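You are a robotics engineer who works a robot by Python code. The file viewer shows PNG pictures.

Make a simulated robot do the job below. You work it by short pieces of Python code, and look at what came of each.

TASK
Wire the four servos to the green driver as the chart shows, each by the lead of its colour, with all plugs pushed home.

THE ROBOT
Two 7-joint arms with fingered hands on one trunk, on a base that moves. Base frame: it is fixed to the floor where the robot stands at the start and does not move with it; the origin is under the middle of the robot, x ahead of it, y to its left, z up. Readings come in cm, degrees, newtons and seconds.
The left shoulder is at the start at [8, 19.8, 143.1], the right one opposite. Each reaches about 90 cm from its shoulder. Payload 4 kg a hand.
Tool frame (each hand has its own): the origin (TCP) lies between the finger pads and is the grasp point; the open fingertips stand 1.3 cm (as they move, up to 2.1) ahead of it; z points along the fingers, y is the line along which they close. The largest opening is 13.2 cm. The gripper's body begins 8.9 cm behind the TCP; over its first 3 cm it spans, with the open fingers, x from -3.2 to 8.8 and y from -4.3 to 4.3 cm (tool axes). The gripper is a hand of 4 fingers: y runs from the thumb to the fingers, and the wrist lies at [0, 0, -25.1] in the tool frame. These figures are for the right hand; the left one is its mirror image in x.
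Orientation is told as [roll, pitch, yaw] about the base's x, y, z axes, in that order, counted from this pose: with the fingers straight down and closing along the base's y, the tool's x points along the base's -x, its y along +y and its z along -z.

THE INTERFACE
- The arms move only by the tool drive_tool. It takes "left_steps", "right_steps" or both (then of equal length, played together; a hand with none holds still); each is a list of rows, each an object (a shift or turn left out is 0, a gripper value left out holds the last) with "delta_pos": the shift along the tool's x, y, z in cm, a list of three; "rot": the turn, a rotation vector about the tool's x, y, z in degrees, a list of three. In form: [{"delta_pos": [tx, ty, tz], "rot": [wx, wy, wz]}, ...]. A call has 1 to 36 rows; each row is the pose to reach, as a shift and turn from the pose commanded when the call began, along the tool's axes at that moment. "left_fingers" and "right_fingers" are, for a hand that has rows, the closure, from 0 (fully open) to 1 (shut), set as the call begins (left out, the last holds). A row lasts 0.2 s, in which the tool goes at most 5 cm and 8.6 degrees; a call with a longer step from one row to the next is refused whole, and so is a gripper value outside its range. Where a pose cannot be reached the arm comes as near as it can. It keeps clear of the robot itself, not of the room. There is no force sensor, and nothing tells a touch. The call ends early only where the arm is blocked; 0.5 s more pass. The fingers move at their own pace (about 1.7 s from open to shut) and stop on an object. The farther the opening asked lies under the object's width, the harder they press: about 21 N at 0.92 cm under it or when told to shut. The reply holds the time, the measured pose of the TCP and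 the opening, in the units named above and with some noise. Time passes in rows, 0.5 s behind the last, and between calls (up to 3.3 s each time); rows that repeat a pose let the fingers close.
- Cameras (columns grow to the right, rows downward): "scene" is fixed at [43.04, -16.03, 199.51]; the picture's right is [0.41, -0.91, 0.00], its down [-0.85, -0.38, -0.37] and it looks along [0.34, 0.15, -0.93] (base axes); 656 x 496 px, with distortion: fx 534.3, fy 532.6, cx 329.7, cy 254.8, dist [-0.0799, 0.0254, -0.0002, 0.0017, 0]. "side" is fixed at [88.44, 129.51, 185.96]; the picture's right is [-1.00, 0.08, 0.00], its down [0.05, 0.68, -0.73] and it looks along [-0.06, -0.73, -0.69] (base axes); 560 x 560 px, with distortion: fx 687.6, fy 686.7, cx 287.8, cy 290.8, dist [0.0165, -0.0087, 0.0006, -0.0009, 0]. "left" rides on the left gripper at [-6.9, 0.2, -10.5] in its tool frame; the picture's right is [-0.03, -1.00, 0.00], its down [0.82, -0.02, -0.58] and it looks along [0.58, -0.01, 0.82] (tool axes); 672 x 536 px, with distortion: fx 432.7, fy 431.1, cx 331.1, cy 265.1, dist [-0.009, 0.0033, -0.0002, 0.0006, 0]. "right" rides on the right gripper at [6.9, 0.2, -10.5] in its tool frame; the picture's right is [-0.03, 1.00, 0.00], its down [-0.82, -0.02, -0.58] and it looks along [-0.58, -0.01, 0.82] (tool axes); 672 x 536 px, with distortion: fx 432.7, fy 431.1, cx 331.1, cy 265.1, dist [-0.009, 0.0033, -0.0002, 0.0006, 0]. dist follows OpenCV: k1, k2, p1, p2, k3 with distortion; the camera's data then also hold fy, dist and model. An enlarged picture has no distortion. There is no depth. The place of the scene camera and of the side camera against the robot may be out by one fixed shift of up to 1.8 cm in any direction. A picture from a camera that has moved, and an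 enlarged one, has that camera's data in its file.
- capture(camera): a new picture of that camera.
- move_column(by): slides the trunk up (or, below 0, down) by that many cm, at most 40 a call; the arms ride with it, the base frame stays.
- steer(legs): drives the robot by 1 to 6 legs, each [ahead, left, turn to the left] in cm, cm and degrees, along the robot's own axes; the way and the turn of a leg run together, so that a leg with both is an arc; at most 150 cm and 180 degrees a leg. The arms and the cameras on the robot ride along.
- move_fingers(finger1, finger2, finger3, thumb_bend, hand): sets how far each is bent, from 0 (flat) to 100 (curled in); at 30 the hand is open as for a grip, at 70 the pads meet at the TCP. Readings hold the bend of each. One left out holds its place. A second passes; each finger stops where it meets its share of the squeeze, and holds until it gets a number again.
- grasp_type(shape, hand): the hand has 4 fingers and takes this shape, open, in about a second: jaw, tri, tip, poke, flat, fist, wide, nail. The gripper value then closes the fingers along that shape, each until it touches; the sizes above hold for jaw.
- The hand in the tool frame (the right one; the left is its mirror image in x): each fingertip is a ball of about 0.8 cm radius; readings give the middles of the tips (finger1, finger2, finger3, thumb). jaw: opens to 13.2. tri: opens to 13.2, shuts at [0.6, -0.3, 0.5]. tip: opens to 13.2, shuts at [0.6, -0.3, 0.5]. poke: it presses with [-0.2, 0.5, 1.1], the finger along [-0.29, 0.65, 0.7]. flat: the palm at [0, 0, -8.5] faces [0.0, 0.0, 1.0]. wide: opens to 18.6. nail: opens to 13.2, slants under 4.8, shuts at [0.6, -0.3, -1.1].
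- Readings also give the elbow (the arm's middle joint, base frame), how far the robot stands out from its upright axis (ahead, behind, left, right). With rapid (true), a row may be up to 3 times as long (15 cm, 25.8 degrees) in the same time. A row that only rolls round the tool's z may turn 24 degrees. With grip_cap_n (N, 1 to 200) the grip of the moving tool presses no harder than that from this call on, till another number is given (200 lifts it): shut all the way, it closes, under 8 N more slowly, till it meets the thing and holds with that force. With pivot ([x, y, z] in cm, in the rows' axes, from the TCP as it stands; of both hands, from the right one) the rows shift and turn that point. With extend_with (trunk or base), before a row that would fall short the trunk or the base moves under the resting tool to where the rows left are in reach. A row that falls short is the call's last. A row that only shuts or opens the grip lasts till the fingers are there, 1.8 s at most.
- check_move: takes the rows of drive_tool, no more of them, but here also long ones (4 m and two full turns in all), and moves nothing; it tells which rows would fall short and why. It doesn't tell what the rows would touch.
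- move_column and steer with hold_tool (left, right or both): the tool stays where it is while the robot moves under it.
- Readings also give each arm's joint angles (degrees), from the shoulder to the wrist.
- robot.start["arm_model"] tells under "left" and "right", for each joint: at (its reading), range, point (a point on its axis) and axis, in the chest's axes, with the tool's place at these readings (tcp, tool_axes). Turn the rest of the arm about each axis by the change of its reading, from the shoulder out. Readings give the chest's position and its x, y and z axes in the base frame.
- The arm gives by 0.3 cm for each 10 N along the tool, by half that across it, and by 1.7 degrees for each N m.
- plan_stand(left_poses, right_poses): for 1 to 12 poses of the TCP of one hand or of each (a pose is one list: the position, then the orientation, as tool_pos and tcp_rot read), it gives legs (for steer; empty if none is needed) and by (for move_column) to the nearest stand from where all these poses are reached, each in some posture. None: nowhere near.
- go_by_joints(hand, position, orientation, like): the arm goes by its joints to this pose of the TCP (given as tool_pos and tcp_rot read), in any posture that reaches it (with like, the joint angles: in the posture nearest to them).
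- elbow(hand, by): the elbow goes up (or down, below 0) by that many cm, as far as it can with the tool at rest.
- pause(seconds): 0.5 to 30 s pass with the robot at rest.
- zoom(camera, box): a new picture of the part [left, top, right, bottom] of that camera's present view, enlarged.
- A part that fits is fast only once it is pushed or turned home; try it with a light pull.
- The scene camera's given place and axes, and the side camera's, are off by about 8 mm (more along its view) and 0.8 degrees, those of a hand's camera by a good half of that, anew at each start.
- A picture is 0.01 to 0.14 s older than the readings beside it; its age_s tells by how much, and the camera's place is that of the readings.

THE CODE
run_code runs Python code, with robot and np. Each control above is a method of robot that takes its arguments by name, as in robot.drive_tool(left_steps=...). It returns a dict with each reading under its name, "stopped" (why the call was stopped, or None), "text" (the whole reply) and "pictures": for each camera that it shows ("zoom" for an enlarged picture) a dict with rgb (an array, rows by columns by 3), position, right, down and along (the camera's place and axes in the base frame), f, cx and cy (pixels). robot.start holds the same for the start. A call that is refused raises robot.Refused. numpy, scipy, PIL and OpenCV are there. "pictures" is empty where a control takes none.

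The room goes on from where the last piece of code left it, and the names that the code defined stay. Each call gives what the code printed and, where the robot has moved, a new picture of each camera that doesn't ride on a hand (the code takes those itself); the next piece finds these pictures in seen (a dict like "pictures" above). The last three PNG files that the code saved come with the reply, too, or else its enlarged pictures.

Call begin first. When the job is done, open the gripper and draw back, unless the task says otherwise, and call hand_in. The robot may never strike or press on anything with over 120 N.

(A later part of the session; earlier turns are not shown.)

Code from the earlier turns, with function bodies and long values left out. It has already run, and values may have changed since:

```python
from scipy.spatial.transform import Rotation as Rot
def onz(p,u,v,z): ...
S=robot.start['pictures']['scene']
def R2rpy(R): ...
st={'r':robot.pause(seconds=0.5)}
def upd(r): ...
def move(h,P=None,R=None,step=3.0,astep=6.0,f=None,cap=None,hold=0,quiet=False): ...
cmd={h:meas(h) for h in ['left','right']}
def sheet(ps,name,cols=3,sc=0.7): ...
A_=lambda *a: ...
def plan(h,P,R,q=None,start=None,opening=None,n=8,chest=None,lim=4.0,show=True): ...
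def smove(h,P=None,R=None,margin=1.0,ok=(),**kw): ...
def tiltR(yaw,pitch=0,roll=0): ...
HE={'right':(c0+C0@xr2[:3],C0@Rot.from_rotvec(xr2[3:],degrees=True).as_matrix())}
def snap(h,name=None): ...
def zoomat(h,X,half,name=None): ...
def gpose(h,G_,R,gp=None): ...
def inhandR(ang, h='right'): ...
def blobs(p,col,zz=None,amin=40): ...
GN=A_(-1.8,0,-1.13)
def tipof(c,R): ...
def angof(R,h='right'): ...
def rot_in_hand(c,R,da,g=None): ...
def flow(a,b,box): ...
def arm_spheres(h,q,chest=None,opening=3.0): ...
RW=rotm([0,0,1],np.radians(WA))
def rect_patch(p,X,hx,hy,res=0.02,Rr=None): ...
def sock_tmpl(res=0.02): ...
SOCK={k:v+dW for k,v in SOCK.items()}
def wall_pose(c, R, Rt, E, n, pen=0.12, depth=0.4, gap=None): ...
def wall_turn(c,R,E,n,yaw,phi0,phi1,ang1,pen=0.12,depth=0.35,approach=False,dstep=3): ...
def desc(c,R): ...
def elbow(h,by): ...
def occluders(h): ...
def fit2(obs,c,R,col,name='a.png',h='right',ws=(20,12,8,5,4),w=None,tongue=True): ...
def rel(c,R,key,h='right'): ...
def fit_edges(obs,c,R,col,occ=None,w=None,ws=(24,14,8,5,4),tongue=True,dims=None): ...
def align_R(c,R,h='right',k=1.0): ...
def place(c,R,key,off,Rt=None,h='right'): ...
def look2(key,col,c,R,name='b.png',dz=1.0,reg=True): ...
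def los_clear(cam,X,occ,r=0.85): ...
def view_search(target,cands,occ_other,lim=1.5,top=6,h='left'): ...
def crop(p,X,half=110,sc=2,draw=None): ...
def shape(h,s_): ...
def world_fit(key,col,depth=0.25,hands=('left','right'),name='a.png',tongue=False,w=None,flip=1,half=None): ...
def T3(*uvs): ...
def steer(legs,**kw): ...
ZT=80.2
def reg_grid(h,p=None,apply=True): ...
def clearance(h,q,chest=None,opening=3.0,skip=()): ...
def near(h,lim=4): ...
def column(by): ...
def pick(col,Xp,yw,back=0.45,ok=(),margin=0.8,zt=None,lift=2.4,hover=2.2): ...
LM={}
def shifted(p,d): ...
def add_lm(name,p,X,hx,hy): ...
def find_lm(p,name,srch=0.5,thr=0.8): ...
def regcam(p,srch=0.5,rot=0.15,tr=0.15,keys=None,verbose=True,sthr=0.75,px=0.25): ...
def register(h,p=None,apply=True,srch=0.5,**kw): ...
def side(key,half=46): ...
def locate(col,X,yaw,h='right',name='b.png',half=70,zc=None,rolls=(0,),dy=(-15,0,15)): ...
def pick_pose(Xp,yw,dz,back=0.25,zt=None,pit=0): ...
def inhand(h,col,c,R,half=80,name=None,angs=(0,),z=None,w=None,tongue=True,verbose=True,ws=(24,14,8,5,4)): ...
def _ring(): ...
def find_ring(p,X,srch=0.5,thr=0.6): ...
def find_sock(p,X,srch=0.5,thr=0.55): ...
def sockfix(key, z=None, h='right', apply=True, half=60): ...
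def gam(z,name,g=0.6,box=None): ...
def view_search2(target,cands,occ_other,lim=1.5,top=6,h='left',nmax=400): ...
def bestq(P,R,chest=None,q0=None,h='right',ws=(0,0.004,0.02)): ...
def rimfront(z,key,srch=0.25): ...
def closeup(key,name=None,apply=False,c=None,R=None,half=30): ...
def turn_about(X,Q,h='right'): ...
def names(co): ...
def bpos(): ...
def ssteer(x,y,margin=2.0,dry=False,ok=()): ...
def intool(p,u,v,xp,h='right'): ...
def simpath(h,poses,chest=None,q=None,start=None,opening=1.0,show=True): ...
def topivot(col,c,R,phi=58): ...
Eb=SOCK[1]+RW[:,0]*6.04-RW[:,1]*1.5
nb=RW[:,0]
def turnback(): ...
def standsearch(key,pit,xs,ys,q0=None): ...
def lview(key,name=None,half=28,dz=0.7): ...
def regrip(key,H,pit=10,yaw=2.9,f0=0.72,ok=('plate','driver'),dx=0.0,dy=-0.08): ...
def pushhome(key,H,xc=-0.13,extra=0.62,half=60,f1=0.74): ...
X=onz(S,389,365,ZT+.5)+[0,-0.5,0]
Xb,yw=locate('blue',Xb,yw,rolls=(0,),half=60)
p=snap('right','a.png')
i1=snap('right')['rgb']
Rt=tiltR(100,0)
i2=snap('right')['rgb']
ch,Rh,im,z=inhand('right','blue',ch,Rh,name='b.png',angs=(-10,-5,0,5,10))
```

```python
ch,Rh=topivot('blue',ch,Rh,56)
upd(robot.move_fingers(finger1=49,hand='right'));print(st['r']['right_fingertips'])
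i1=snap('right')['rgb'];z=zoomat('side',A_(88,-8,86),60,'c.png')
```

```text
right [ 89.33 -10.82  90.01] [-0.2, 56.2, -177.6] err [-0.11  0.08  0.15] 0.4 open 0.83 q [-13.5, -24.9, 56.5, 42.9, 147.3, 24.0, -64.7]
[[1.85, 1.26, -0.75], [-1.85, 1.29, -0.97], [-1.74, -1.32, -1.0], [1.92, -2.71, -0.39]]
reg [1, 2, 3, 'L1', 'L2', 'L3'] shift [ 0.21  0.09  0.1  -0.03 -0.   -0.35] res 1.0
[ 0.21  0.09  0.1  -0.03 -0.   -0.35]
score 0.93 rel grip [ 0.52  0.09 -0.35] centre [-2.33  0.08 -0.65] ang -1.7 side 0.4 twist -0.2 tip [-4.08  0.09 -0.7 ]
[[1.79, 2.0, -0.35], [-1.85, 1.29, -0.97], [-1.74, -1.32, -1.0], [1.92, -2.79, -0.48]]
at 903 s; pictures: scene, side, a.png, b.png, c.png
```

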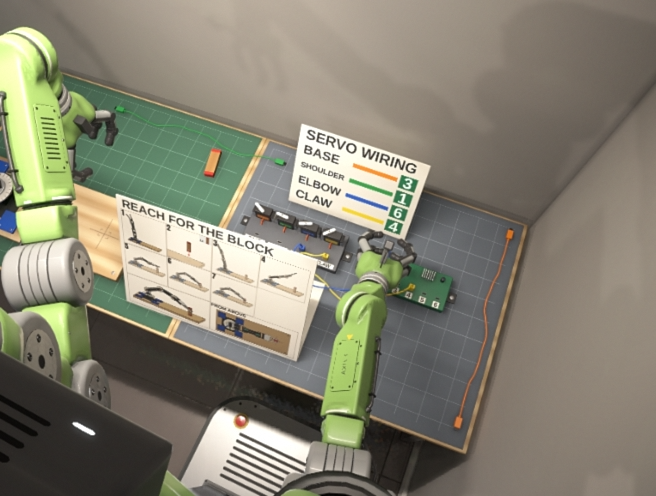

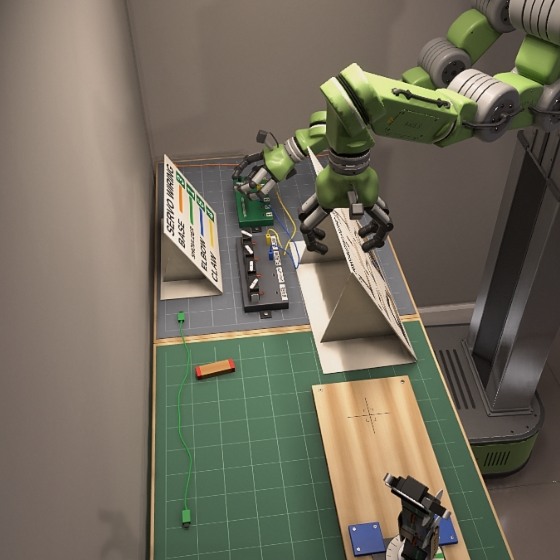

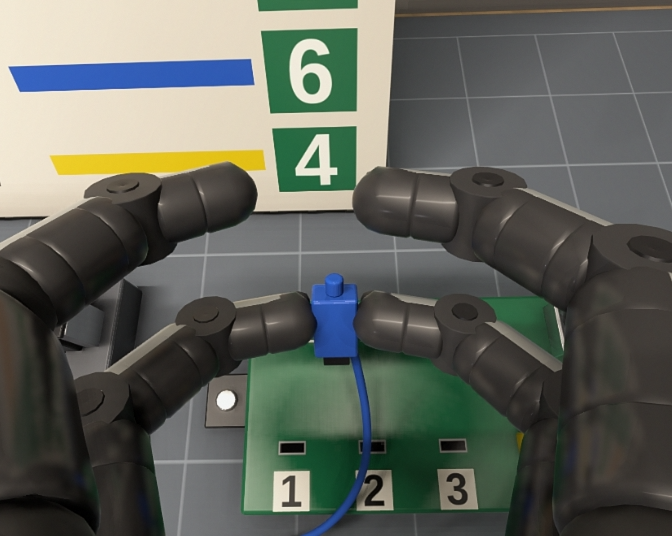

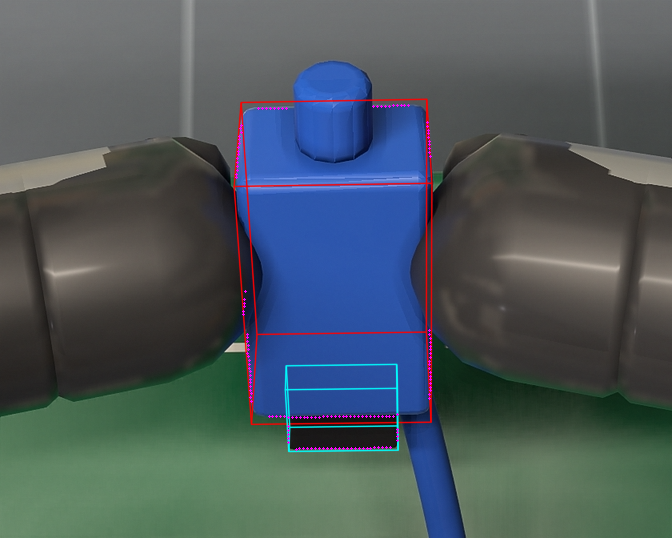

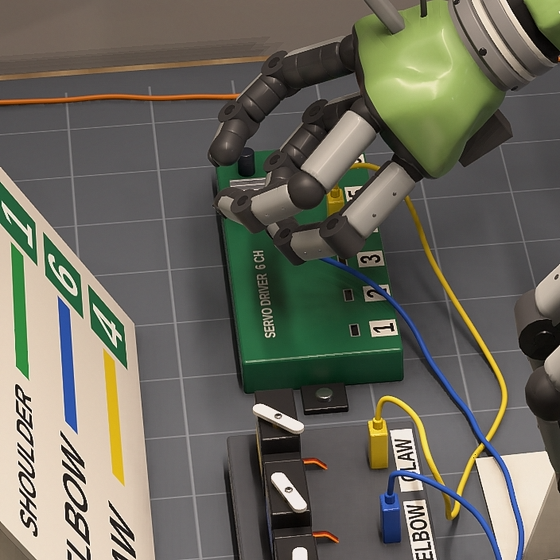

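```python
c2,R2=wall_turn(ch,inhandR(180-angof(Rh)),Eb,nb,182.9,55,52,30,approach=True)
ch,Rh,im,z=inhand('right','blue',c2,R2,name='a.png',angs=(-15,-8,0,8))
p=snap('right','b.png');z=zoomat('side',A_(89,-11,84),36,'c.png')
```

```text
right [ 91.6  -10.36  85.19] err [-0.38 -0.05  0.12]
score 0.59 rel grip [ 0.33  0.08 -0.29] centre [-2.18  0.06 -0.77] ang -12.5 side -0.1 twist 0.5 tip [-3.89  0.06 -1.15]
at 908 s; pictures: scene, side, a.png, b.png, c.png
```

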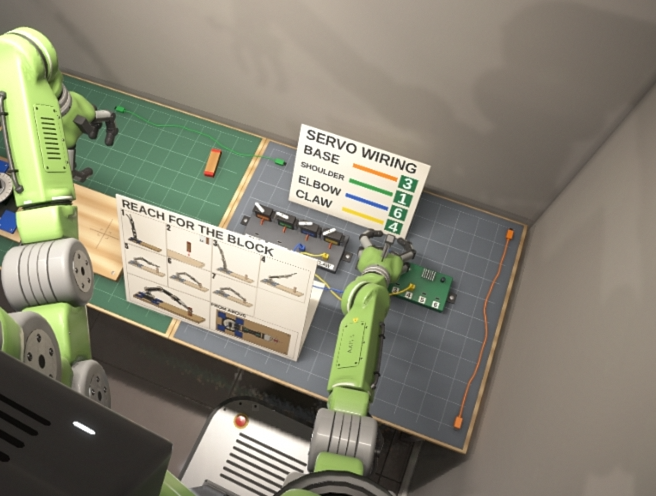

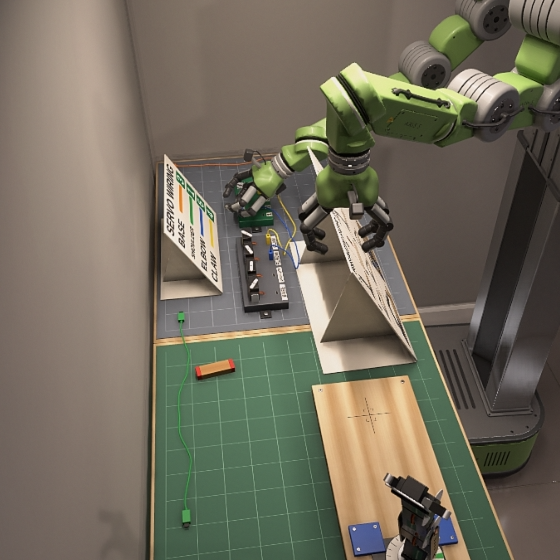

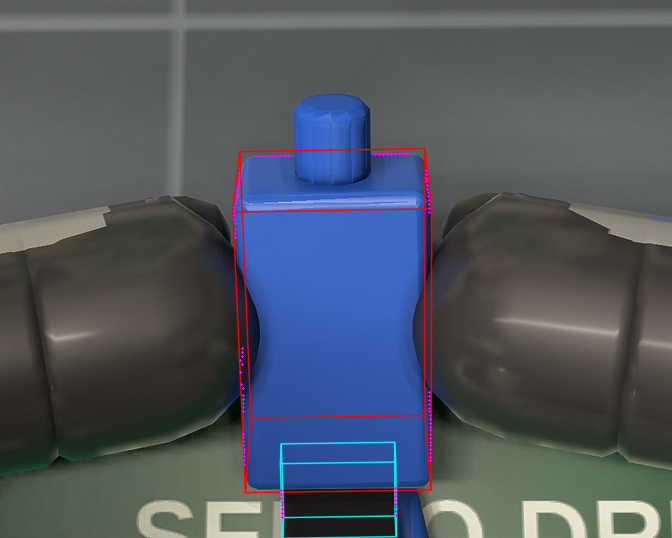

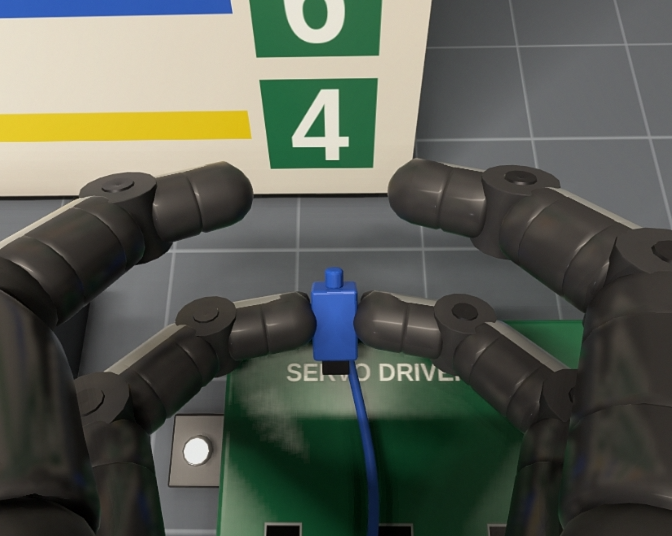

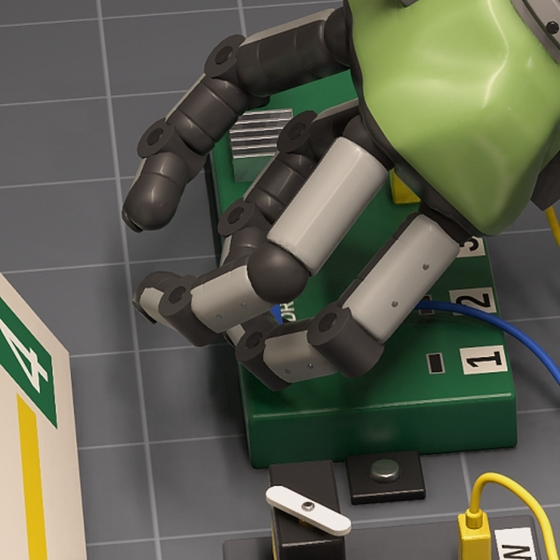

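```python
Rt=tiltR(182.9,56)
move('right',cmd['right'][0]+[0,0,0.8],step=0.4,quiet=True)
smove('right',gpose('right',(92.8,-10,85.2),Rt,GN),Rt,step=0.7,hold=2,ok=('driver',),quiet=True)
smove('right',gpose('right',(92.8,-11.8,84.6),Rt,GN),Rt,step=0.7,hold=3,ok=('driver',))
p=snap('right','a.png');print(register('right',p,srch=0.6,apply=False))
ch,Rh,im,z=inhand('right','blue',ch,Rh,name='b.png',angs=(-6,0,6))
z=zoomat('side',A_(91,-11,83),30,'c.png')
```

```text
right [ 94.34 -11.65  85.4 ] [-0.1, 55.7, -176.7] err [-0.4   0.05 -0.06] 0.57 open 3.45 q [-10.1, -4.5, 41.9, 28.5, 147.6, 13.4, -61.0]
   near {'driver': (2.1, 'finger'), 'sink': (2.1, 'finger')}
reg ['txt2'] shift [ 0.02 -0.01  0.    0.    0.    0.  ] res 0.0
[ 0.02 -0.01  0.    0.    0.    0.  ]
score 0.96 rel grip [ 0.3   0.08 -0.34] centre [-2.19  0.06 -0.77] ang -19.4 side 0.0 twist 0.3 tip [-3.84  0.06 -1.35]
at 912 s; pictures: scene, side, a.png, b.png, c.png
```

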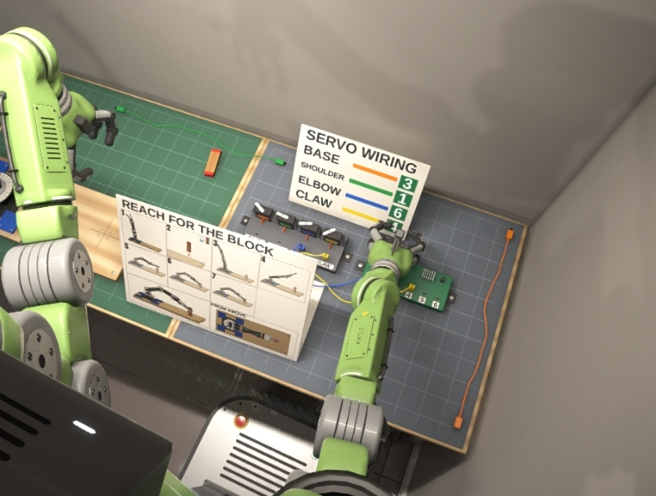

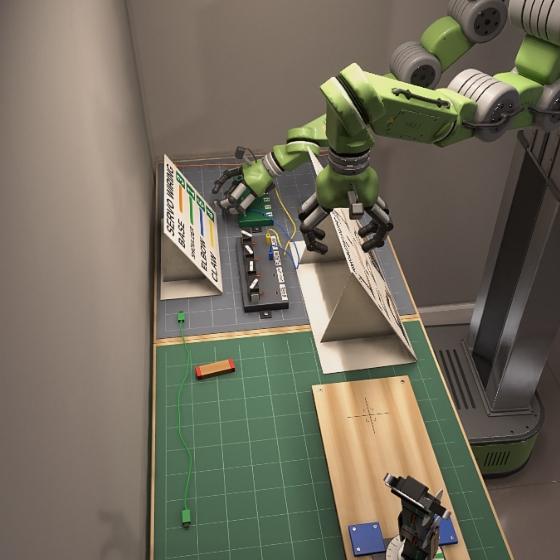

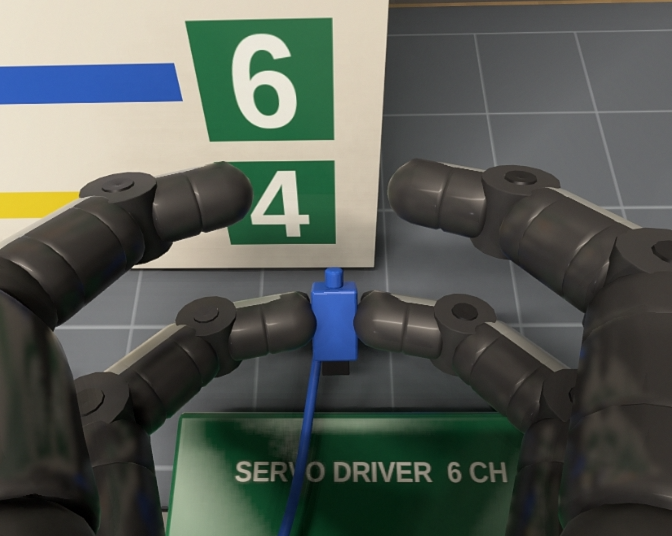

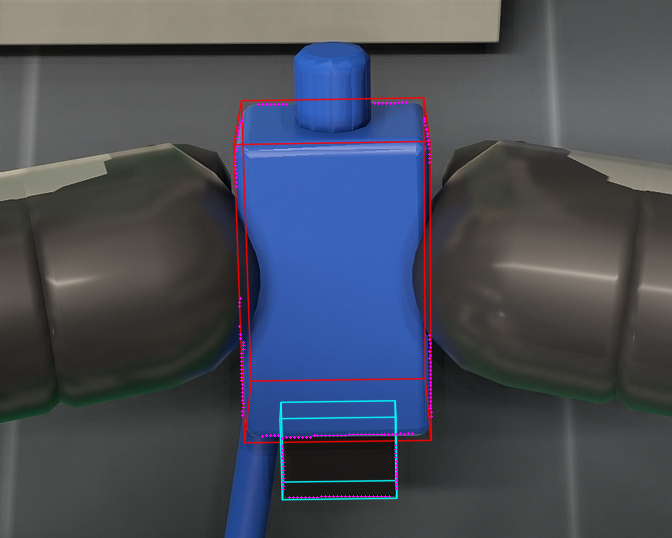

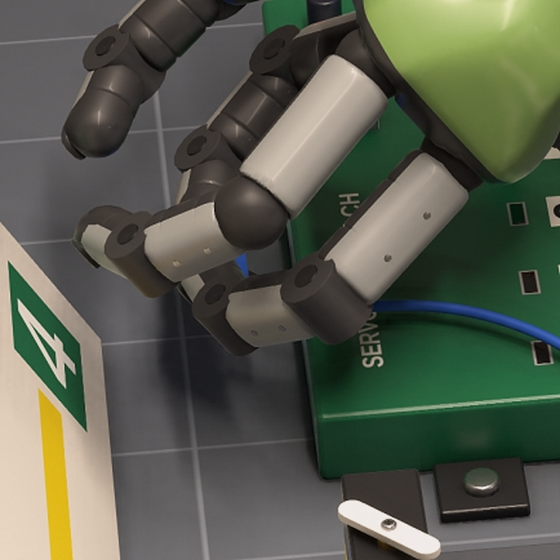

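```python
Eb2=SOCK[1]+RW@A_(6.04,-2.7,0);Rh=inhandR(180-angof(Rh))
Rt=tiltR(182.9,58);P=wall_pose(ch,Rh,Rt,Eb2,nb,-0.5,0.6);plan('right',P,Rt)
c2,R2=rot_in_hand(ch,Rh,50);plan('right',wall_pose(c2,R2,tiltR(182.9,52),Eb2,nb,0.12,0.55),tiltR(182.9,52))
smove('right',P,Rt,step=0.5,hold=2,ok=('driver','table'),margin=0.7)
i1=snap('right')['rgb']
c2,R2=wall_turn(ch,Rh,Eb2,nb,182.9,58,55,5,depth=0.6)
ch,Rh,im,z=inhand('right','blue',c2,R2,name='a.png',angs=(-25,-15,-8,0,8))
i2=snap('right')['rgb'];sheet([i1,i2],'b.png',2,1)
```

```text
plan right ikerr 0.00 [-11.  -1.  29.  38. 137.  12. -49.] {'chart': (3.6, 'finger', np.float64(0.12)), 'driver': (0.8, 'finger', np.float64(1.0)), 'sink': (1.6, 'finger', np.float64(1.0)), 'table': (2.4, 'finger', np.float64(1.0))}
plan right ikerr 0.00 [-11. -10.  48.  28. 151.  18. -66.] {'chart': (3.8, 'finger', np.float64(0.12)), 'driver': (0.7, 'finger', np.float64(1.0)), 'sink': (2.0, 'finger', np.float64(1.0)), 'table': (2.9, 'finger', np.float64(1.0))}
right [ 93.6  -11.4   84.25] [0.0, 58.1, -176.7] err [-0.37  0.03 -0.08] 0.41 open 3.45 q [-10.9, -2.2, 30.3, 37.8, 137.7, 11.8, -50.1]
   near {'driver': (0.7, 'finger'), 'sink': (1.6, 'finger'), 'table': (2.4, 'finger')}
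right [ 92.33 -11.53  84.75] err [-0.42 -0.04  0.17]
score 0.81 rel grip [ 0.03  0.09 -0.3 ] centre [-1.77  0.14 -0.82] ang 17.4 side -0.2 twist 1.8 tip [-3.44  0.13 -0.3 ]
at 916 s; pictures: scene, side, a.png, b.png
```

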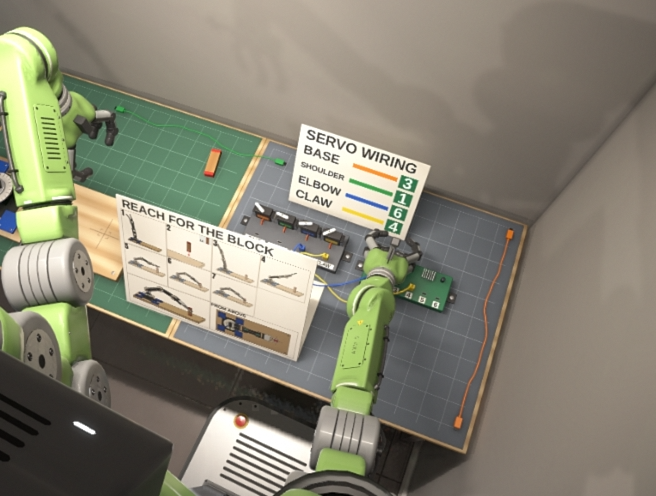

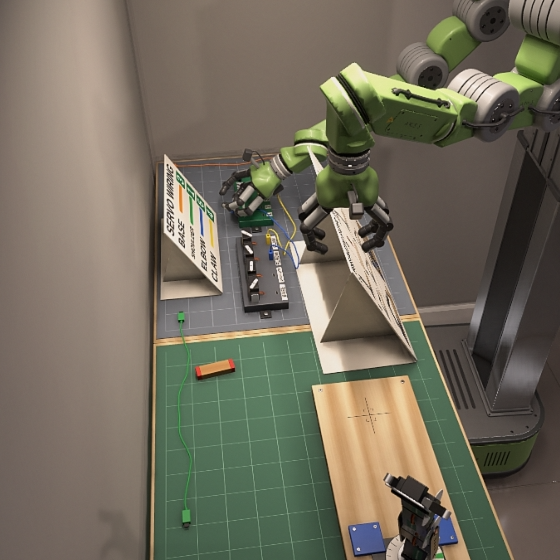

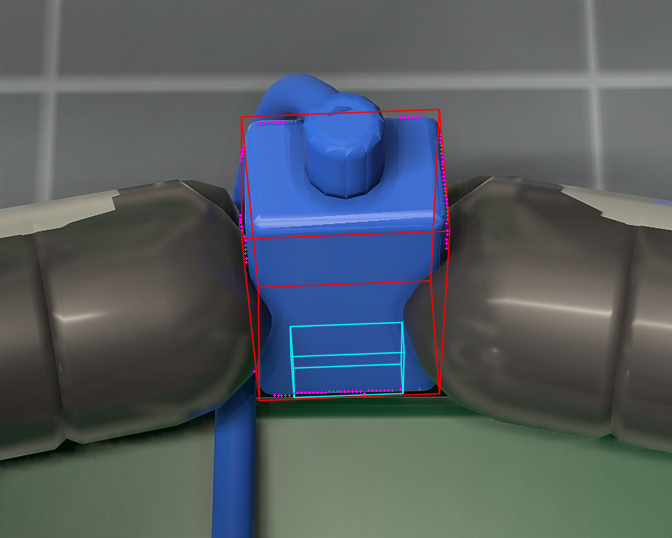

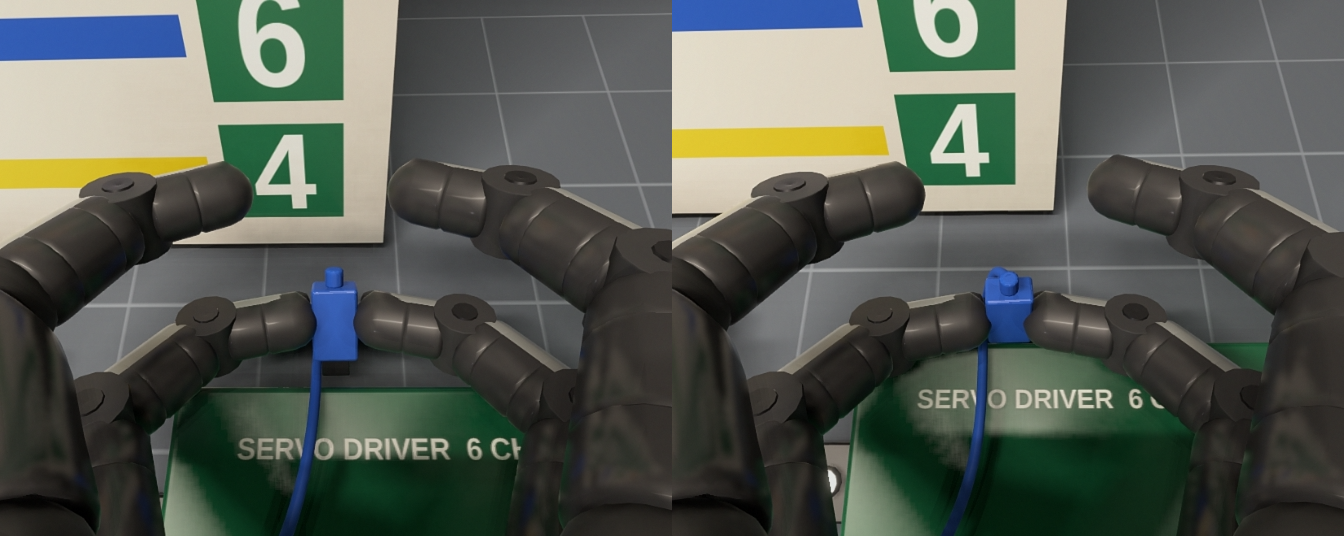

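```python
Rh=inhandR(180-angof(Rh))
c2,R2=wall_turn(ch,Rh,Eb2,nb,182.9,55,50,40,depth=0.45,pen=0.08)
i1=snap('right')['rgb']
c2,R2=wall_turn(c2,R2,Eb2,nb,182.9,50,26,74,depth=0.42,pen=0.08)
move('right',cmd['right'][0]+nb*0.5,hold=1,quiet=True);move('right',cmd['right'][0]+[0,0,4],step=1,hold=3,quiet=True)
ch,Rh,im,z=inhand('right','blue',c2,R2,name='a.png',angs=(-15,-8,0,8,15))
i2=snap('right')['rgb'];sheet([i1,i2],'b.png',2,1)
```

```text
right [ 91.67 -11.51  84.53] err [-0.3  -0.06  0.13]
right [ 91.53 -11.51  83.59] err [-0.3  -0.05  0.12]
score 0.87 rel grip [-0.17  0.18 -0.49] centre [-1.31  0.15 -1.08] ang 71.9 side -2.1 twist 2.1 tip [-1.85  0.08  0.58]
at 923 s; pictures: scene, side, a.png, b.png
```

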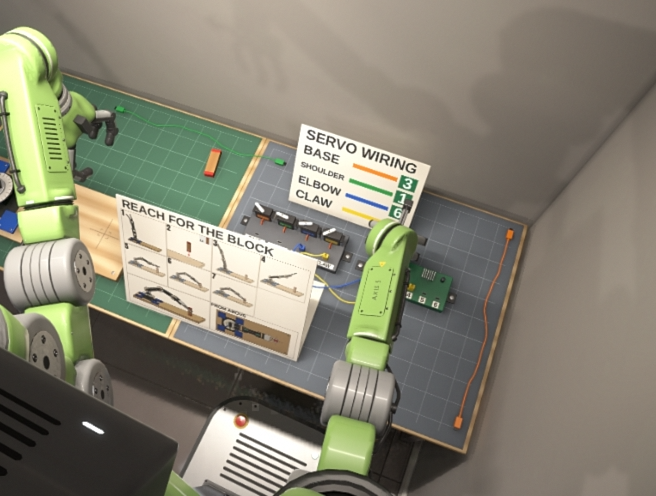

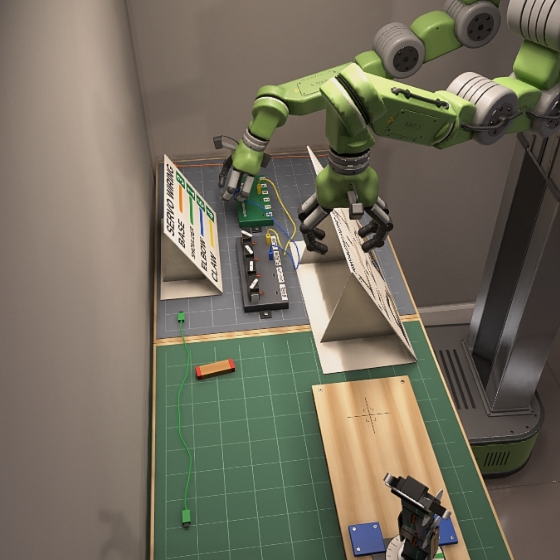

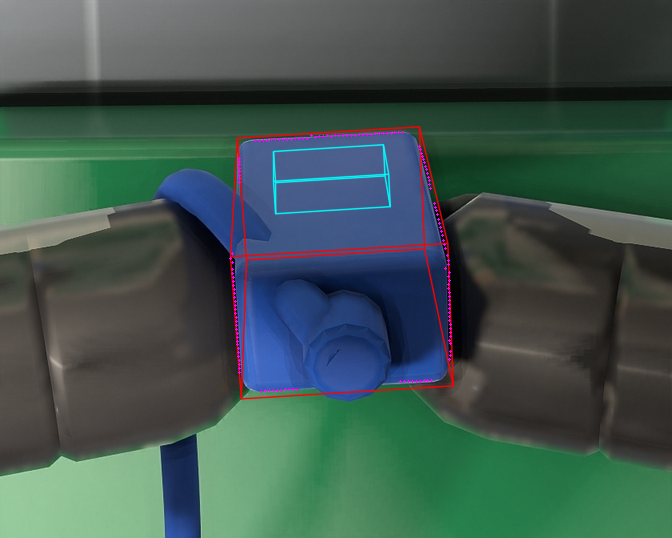

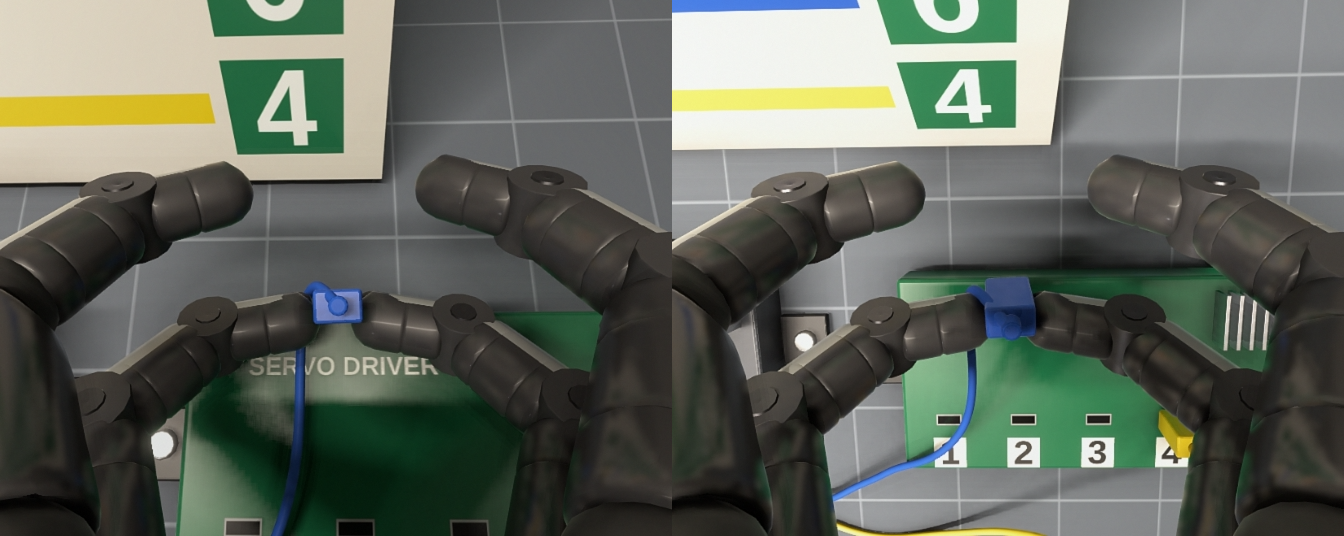

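```python
for G_,yw_,pt in [((88,-12,92),170,15),((85,-13,93),120,8),((83,-14,93),60,8),((82,-15,92),2.9,16)]:
    Rt=tiltR(yw_,pt);smove('right',gpose('right',G_,Rt,GN),Rt,step=2,astep=5,quiet=True)
move('right',hold=3,quiet=True)
p=snap('right','a.png');register('right',p,rot=0.3)
ch,Rh,im,z=inhand('right','blue',ch,Rh,name='b.png',angs=(-4,0,4),tongue=False)
z=zoomat('side',A_(81,-8,86),70,'c.png')
```

```text
reg [1, 2, 5, 6, 'L1', 'L3', 'L4', 'L5', 'txt2'] shift [-0.23 -0.05 -0.02  0.01  0.06  0.61] res 0.7
score 0.80 rel grip [ 0.    0.17 -0.43] centre [-1.42  0.14 -0.93] ang 71.8 side -2.7 twist 1.8 tip [-1.97  0.06  0.73]
at 934 s; pictures: scene, side, a.png, b.png, c.png
```

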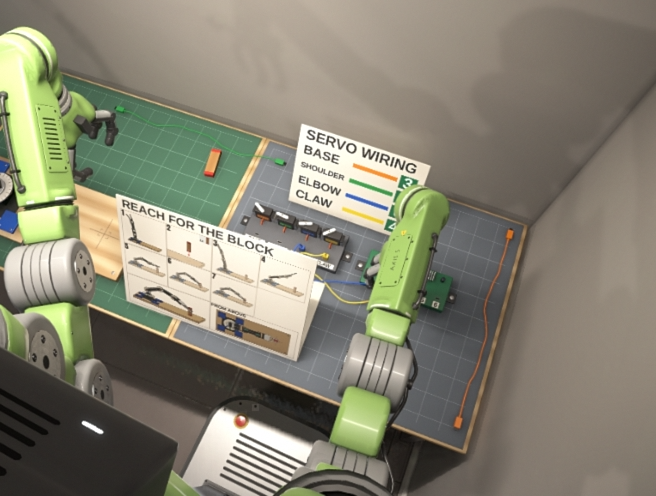

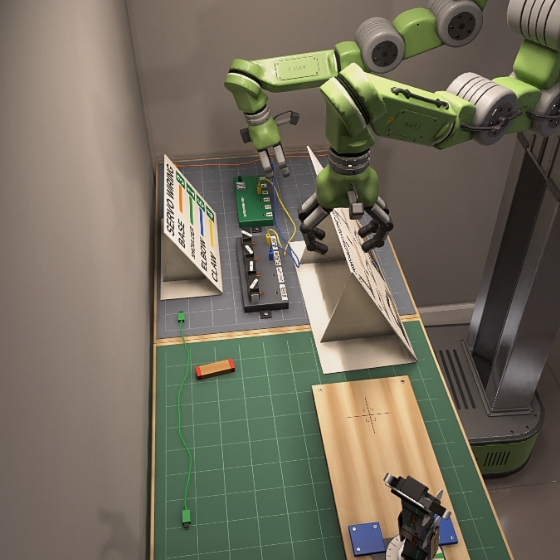

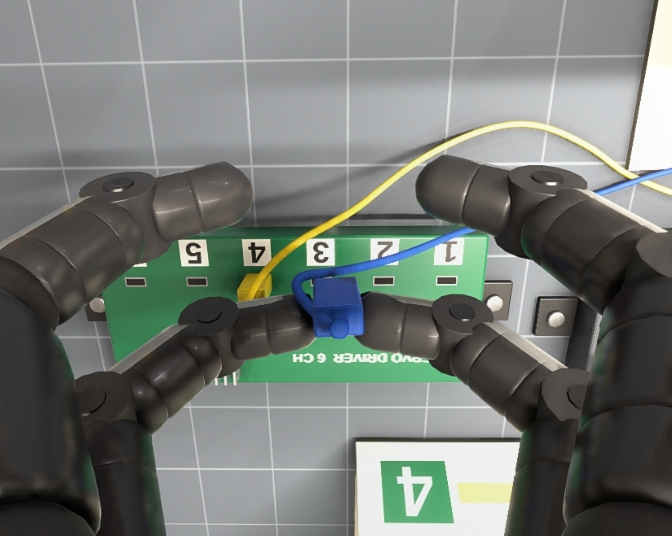

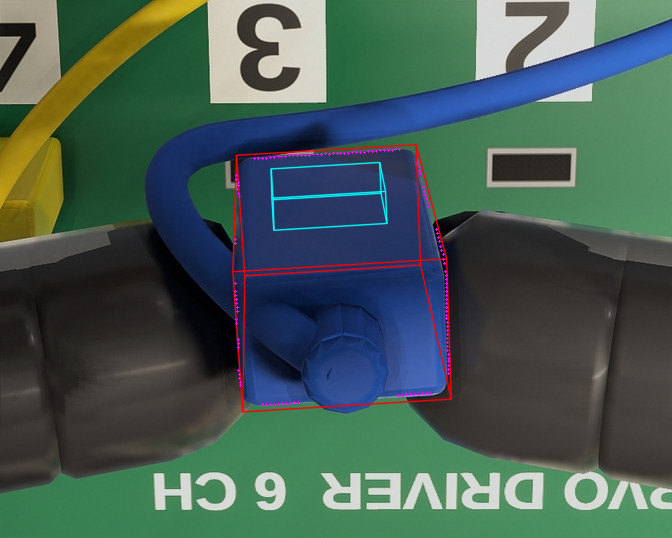

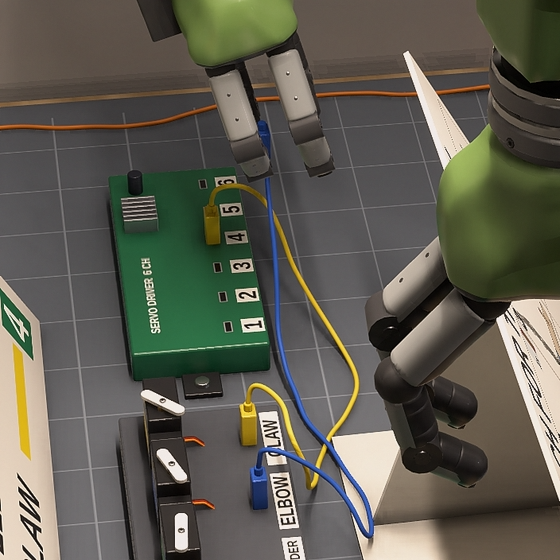

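```python
Rt=align_R(ch,Rh);print(R2rpy(Rt))
smove('right',*place(ch,Rh,6,[-3,1,7],Rt),step=1.2,quiet=True)
smove('right',*place(ch,Rh,6,[-2.5,0,3.5],Rt),step=1.0,quiet=True,ok=('driver',))
smove('right',*place(ch,Rh,6,[-0.7,0,2.0],Rt),step=0.7,hold=4,ok=('driver',),margin=0.6)
p=snap('right','a.png');register('right',p,rot=0.3)
ch,Rh,im,z=inhand('right','blue',ch,Rh,name='b.png',angs=(-4,0,4),tongue=False);rel(ch,Rh,6)
z=zoomat('side',A_(81,-10,84),70,'c.png')
```

```text
[ 2.79 18.21  1.95]
right [ 82.44 -25.41  85.81] [2.7, 18.1, 1.6] err [-0.08  0.04  0.12] 0.35 open 4.18 q [7.2, 41.5, 12.5, 17.1, 145.2, 108.4, 46.9]
reg [5, 'L5', 'L6'] shift [ 0.06 -0.08  0.04 -0.03  0.01 -0.18] res 1.4
score 0.83 rel grip [ 0.03  0.18 -0.43] centre [-1.43  0.14 -0.91] ang 71.8 side -1.9 twist 3.1 tip [-1.98  0.08  0.75]
tip-socket [-0.648, -0.056, 2.022] lean x 0.0 y 0.7 yaw 1.1
at 939 s; pictures: scene, side, a.png, b.png, c.png
```

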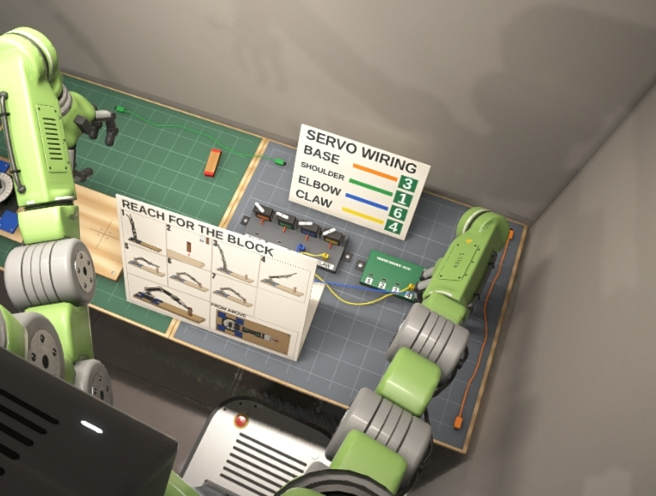

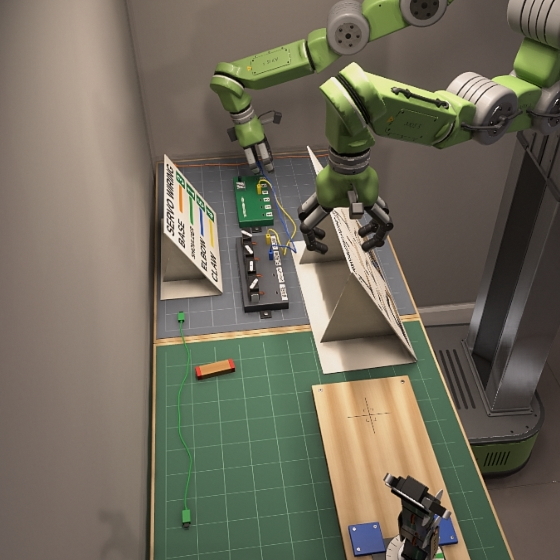

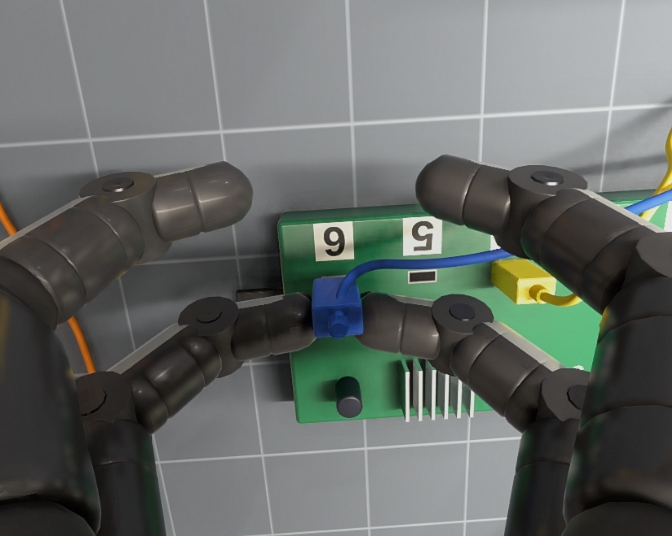

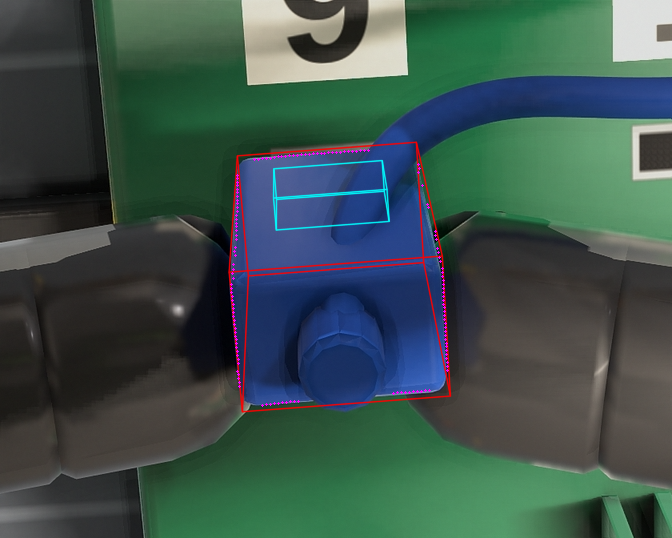

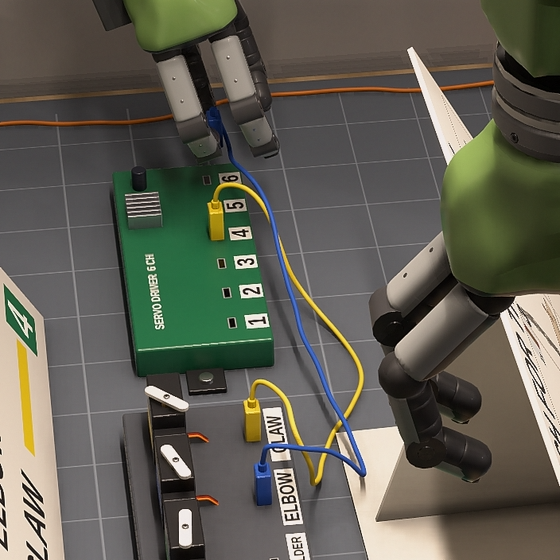

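```python
def sight(c,R,h='right'):
    t,Rt=cmd[h];d=RW.T@(Rt@(tipof(c,R)-HE[h][0]));return d/-d[2]
def along(c,R,key,hh,dx=0,dy=0):
    d=sight(c,R);return place(c,R,key,A_(dx,dy,0)-d*hh)
Rt=align_R(ch,Rh);move('right',*place(ch,Rh,6,[-0.5,0,1.5],Rt),hold=1,quiet=True);print(sight(ch,Rh))
ims=[]
for hh in (0.7,0.3):
    move('right',*along(ch,Rh,6,hh),step=0.3,hold=3)
    register('right');ims.append(closeup(6,None,False,half=40))
    c2,R2,im,z=inhand('right','blue',ch,Rh,tongue=False);rel(c2,R2,6);ims.append(im)
sheet(ims,'a.png',2,1)
```

```text
[ 0.36  0.   -1.  ]
right [ 82.78 -25.39  84.59] [2.1, 18.1, 0.6] err [-0.19  0.01  0.17] 0.19 open 4.18 q [6.9, 48.6, 1.8, 17.5, 147.3, 103.9, 50.4]
reg [5, 'L6'] shift [-0.    0.02 -0.03  0.   -0.   -0.01] res 0.1
rim off -0.01 -0.07 score 0.33
score 0.85 rel grip [ 0.02  0.19 -0.43] centre [-1.42  0.14 -0.92] ang 71.2 side -1.6 twist 3.6 tip [-1.99  0.09  0.74]
tip-socket [-0.239, 0.027, 0.681] lean x 0.6 y 0.3 yaw 0.5
right [ 82.76 -25.22  84.25] [2.1, 18.1, 0.6] err [-0.35  0.17  0.23] 0.2 open 4.18 q [6.8, 49.8, -0.7, 18.7, 147.5, 103.7, 50.6]
reg [5, 'L6'] shift [-0.15  0.12  0.03  0.   -0.    0.01] res 0.1
rim off -0.13 -0.01 score 0.35
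score 0.88 rel grip [-0.14  0.17 -0.49] centre [-1.32  0.13 -1.04] ang 70.2 side -1.9 twist 3.5 tip [-1.91  0.07  0.6 ]
tip-socket [-0.27, 0.112, 0.489] lean x 1.6 y -0.1 yaw 0.4
at 943 s; pictures: scene, side, a.png
```

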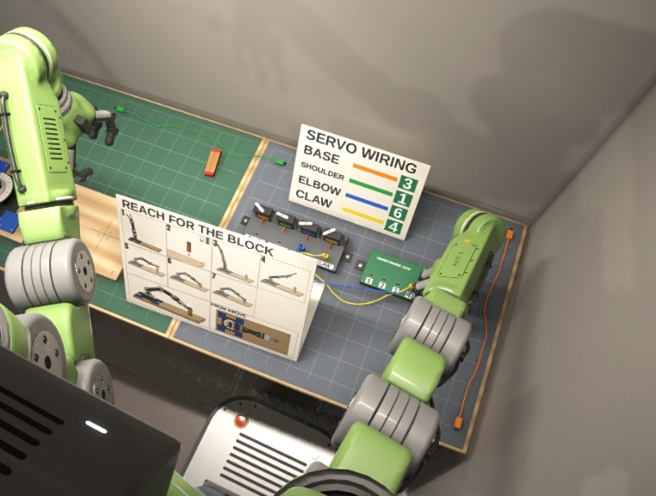

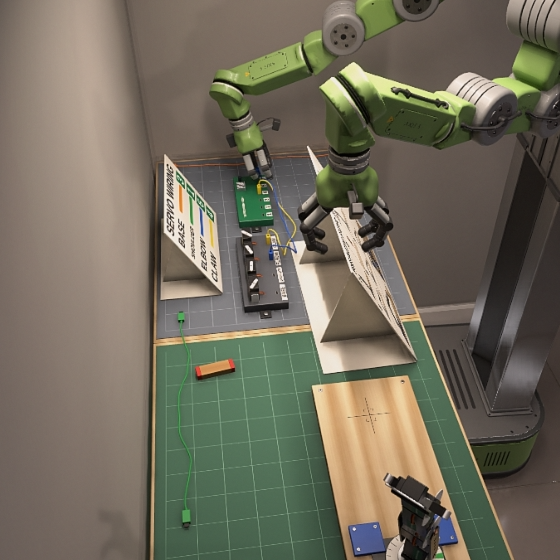

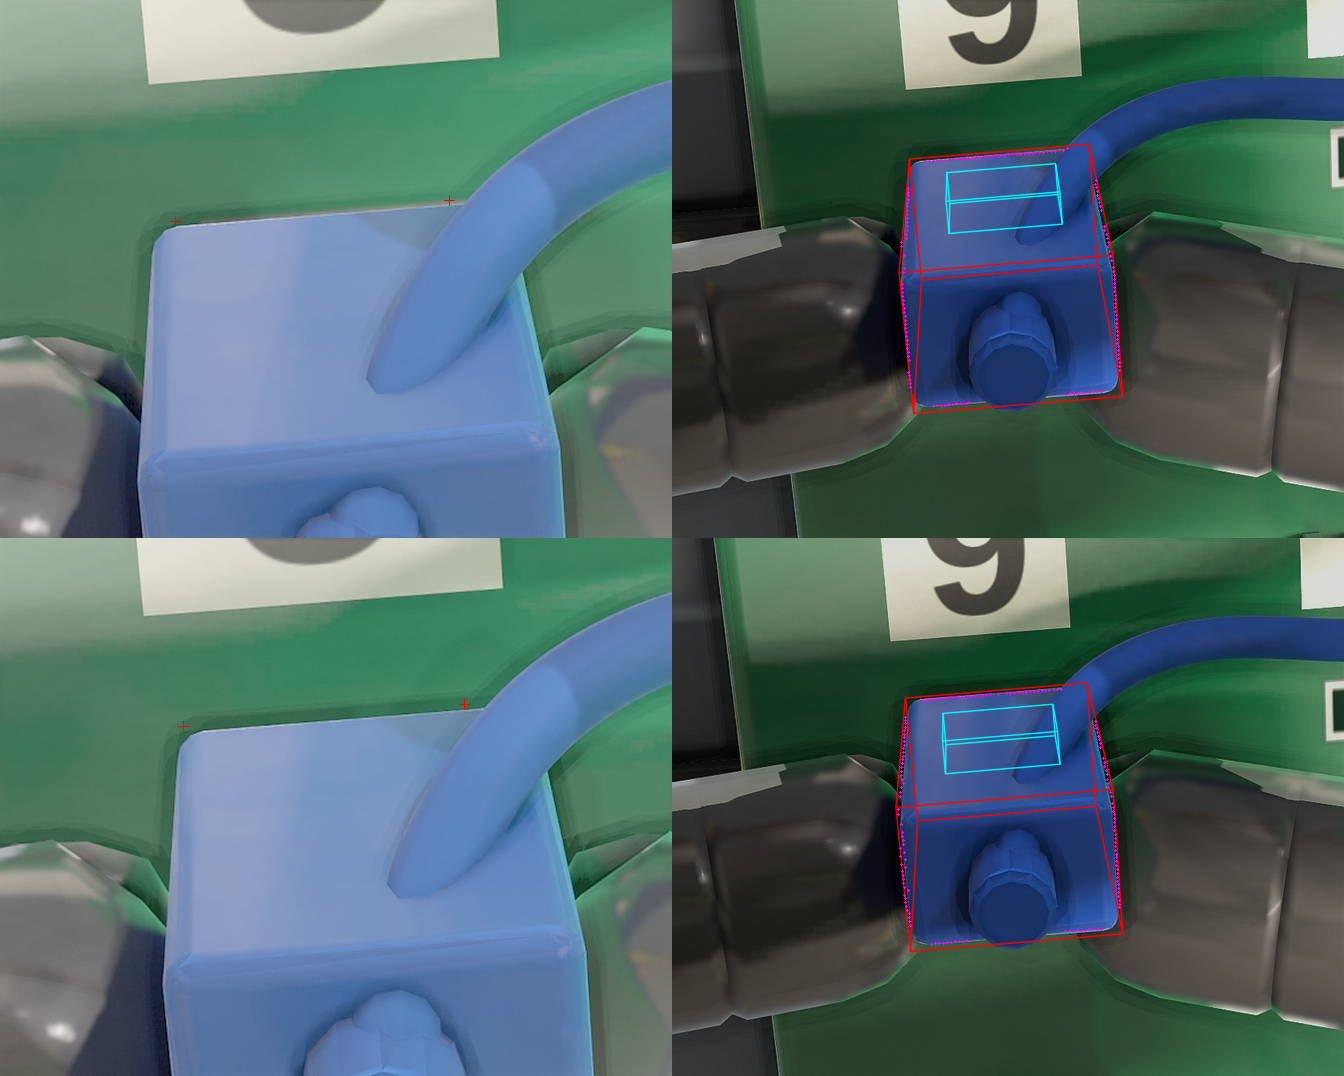

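```python
def fixlm(key,names,half=110):
    z=zoomat('right',SOCK[key]+RW@A_(-1.2,0,0),half);o=[]
    for n in names:
        r_=find_lm(z,n,0.35,0.7) if n in LM else find_sock(z,SOCK[n],0.35,0.7)
        if r_ is not None:o.append(r_[2])
    if not o: print('no lm');return None
    d=np.mean(o,0);cmd['right']=(cmd['right'][0]-RW@A_(*d,0),cmd['right'][1]);return d
def offs(c,R,key):
    t,Rt=cmd['right'];tp=RW.T@(t+Rt@tipof(c,R)-SOCK[key]);return tp+sight(c,R)*tp[2],tp[2]
def servo(c,R,key,names,hs,tol=0.03,col=None,n=3):
    for hh in hs:
        for i in range(n):
            move('right',*along(c,R,key,hh),step=0.15,hold=2,quiet=True);d=fixlm(key,names);o,h_=offs(c,R,key)
            print('h %.2f off %.3f %.3f'%(hh,o[0],o[1]),end=' | ')
            if np.abs(o[:2]).max()<tol: break
        print()
ch=(ch+c2)/2;Rh=Rot.from_matrix([Rh,R2]).mean().as_matrix();desc(ch,Rh)
servo(ch,Rh,6,['L6'],[0.3,0.18])
c2,R2,im,z=inhand('right','blue',ch,Rh,tongue=False);rel(c2,R2,6)
sheet([closeup(6,None,False,half=40),im],'a.png',2,1)
```

```text
centre [-1.37  0.13 -0.98] ang 71.0 side -1.9 twist 3.3 tip [-1.94  0.07  0.68]
h 0.30 off 0.000 -0.057 | h 0.30 off -0.007 0.062 | h 0.30 off -0.011 -0.062 | 
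h 0.18 off -0.031 -0.053 | h 0.18 off -0.033 -0.003 | h 0.18 off 0.022 0.028 | 
score 0.85 rel grip [-0.15  0.18 -0.5 ] centre [-1.31  0.13 -1.04] ang 70.5 side -1.8 twist 3.6 tip [-1.89  0.08  0.61]
tip-socket [-0.068, 0.028, 0.264] lean x 1.2 y 0.0 yaw 0.5
rim off 0.00 -0.05 score 0.30
at 948 s; pictures: scene, side, a.png
```

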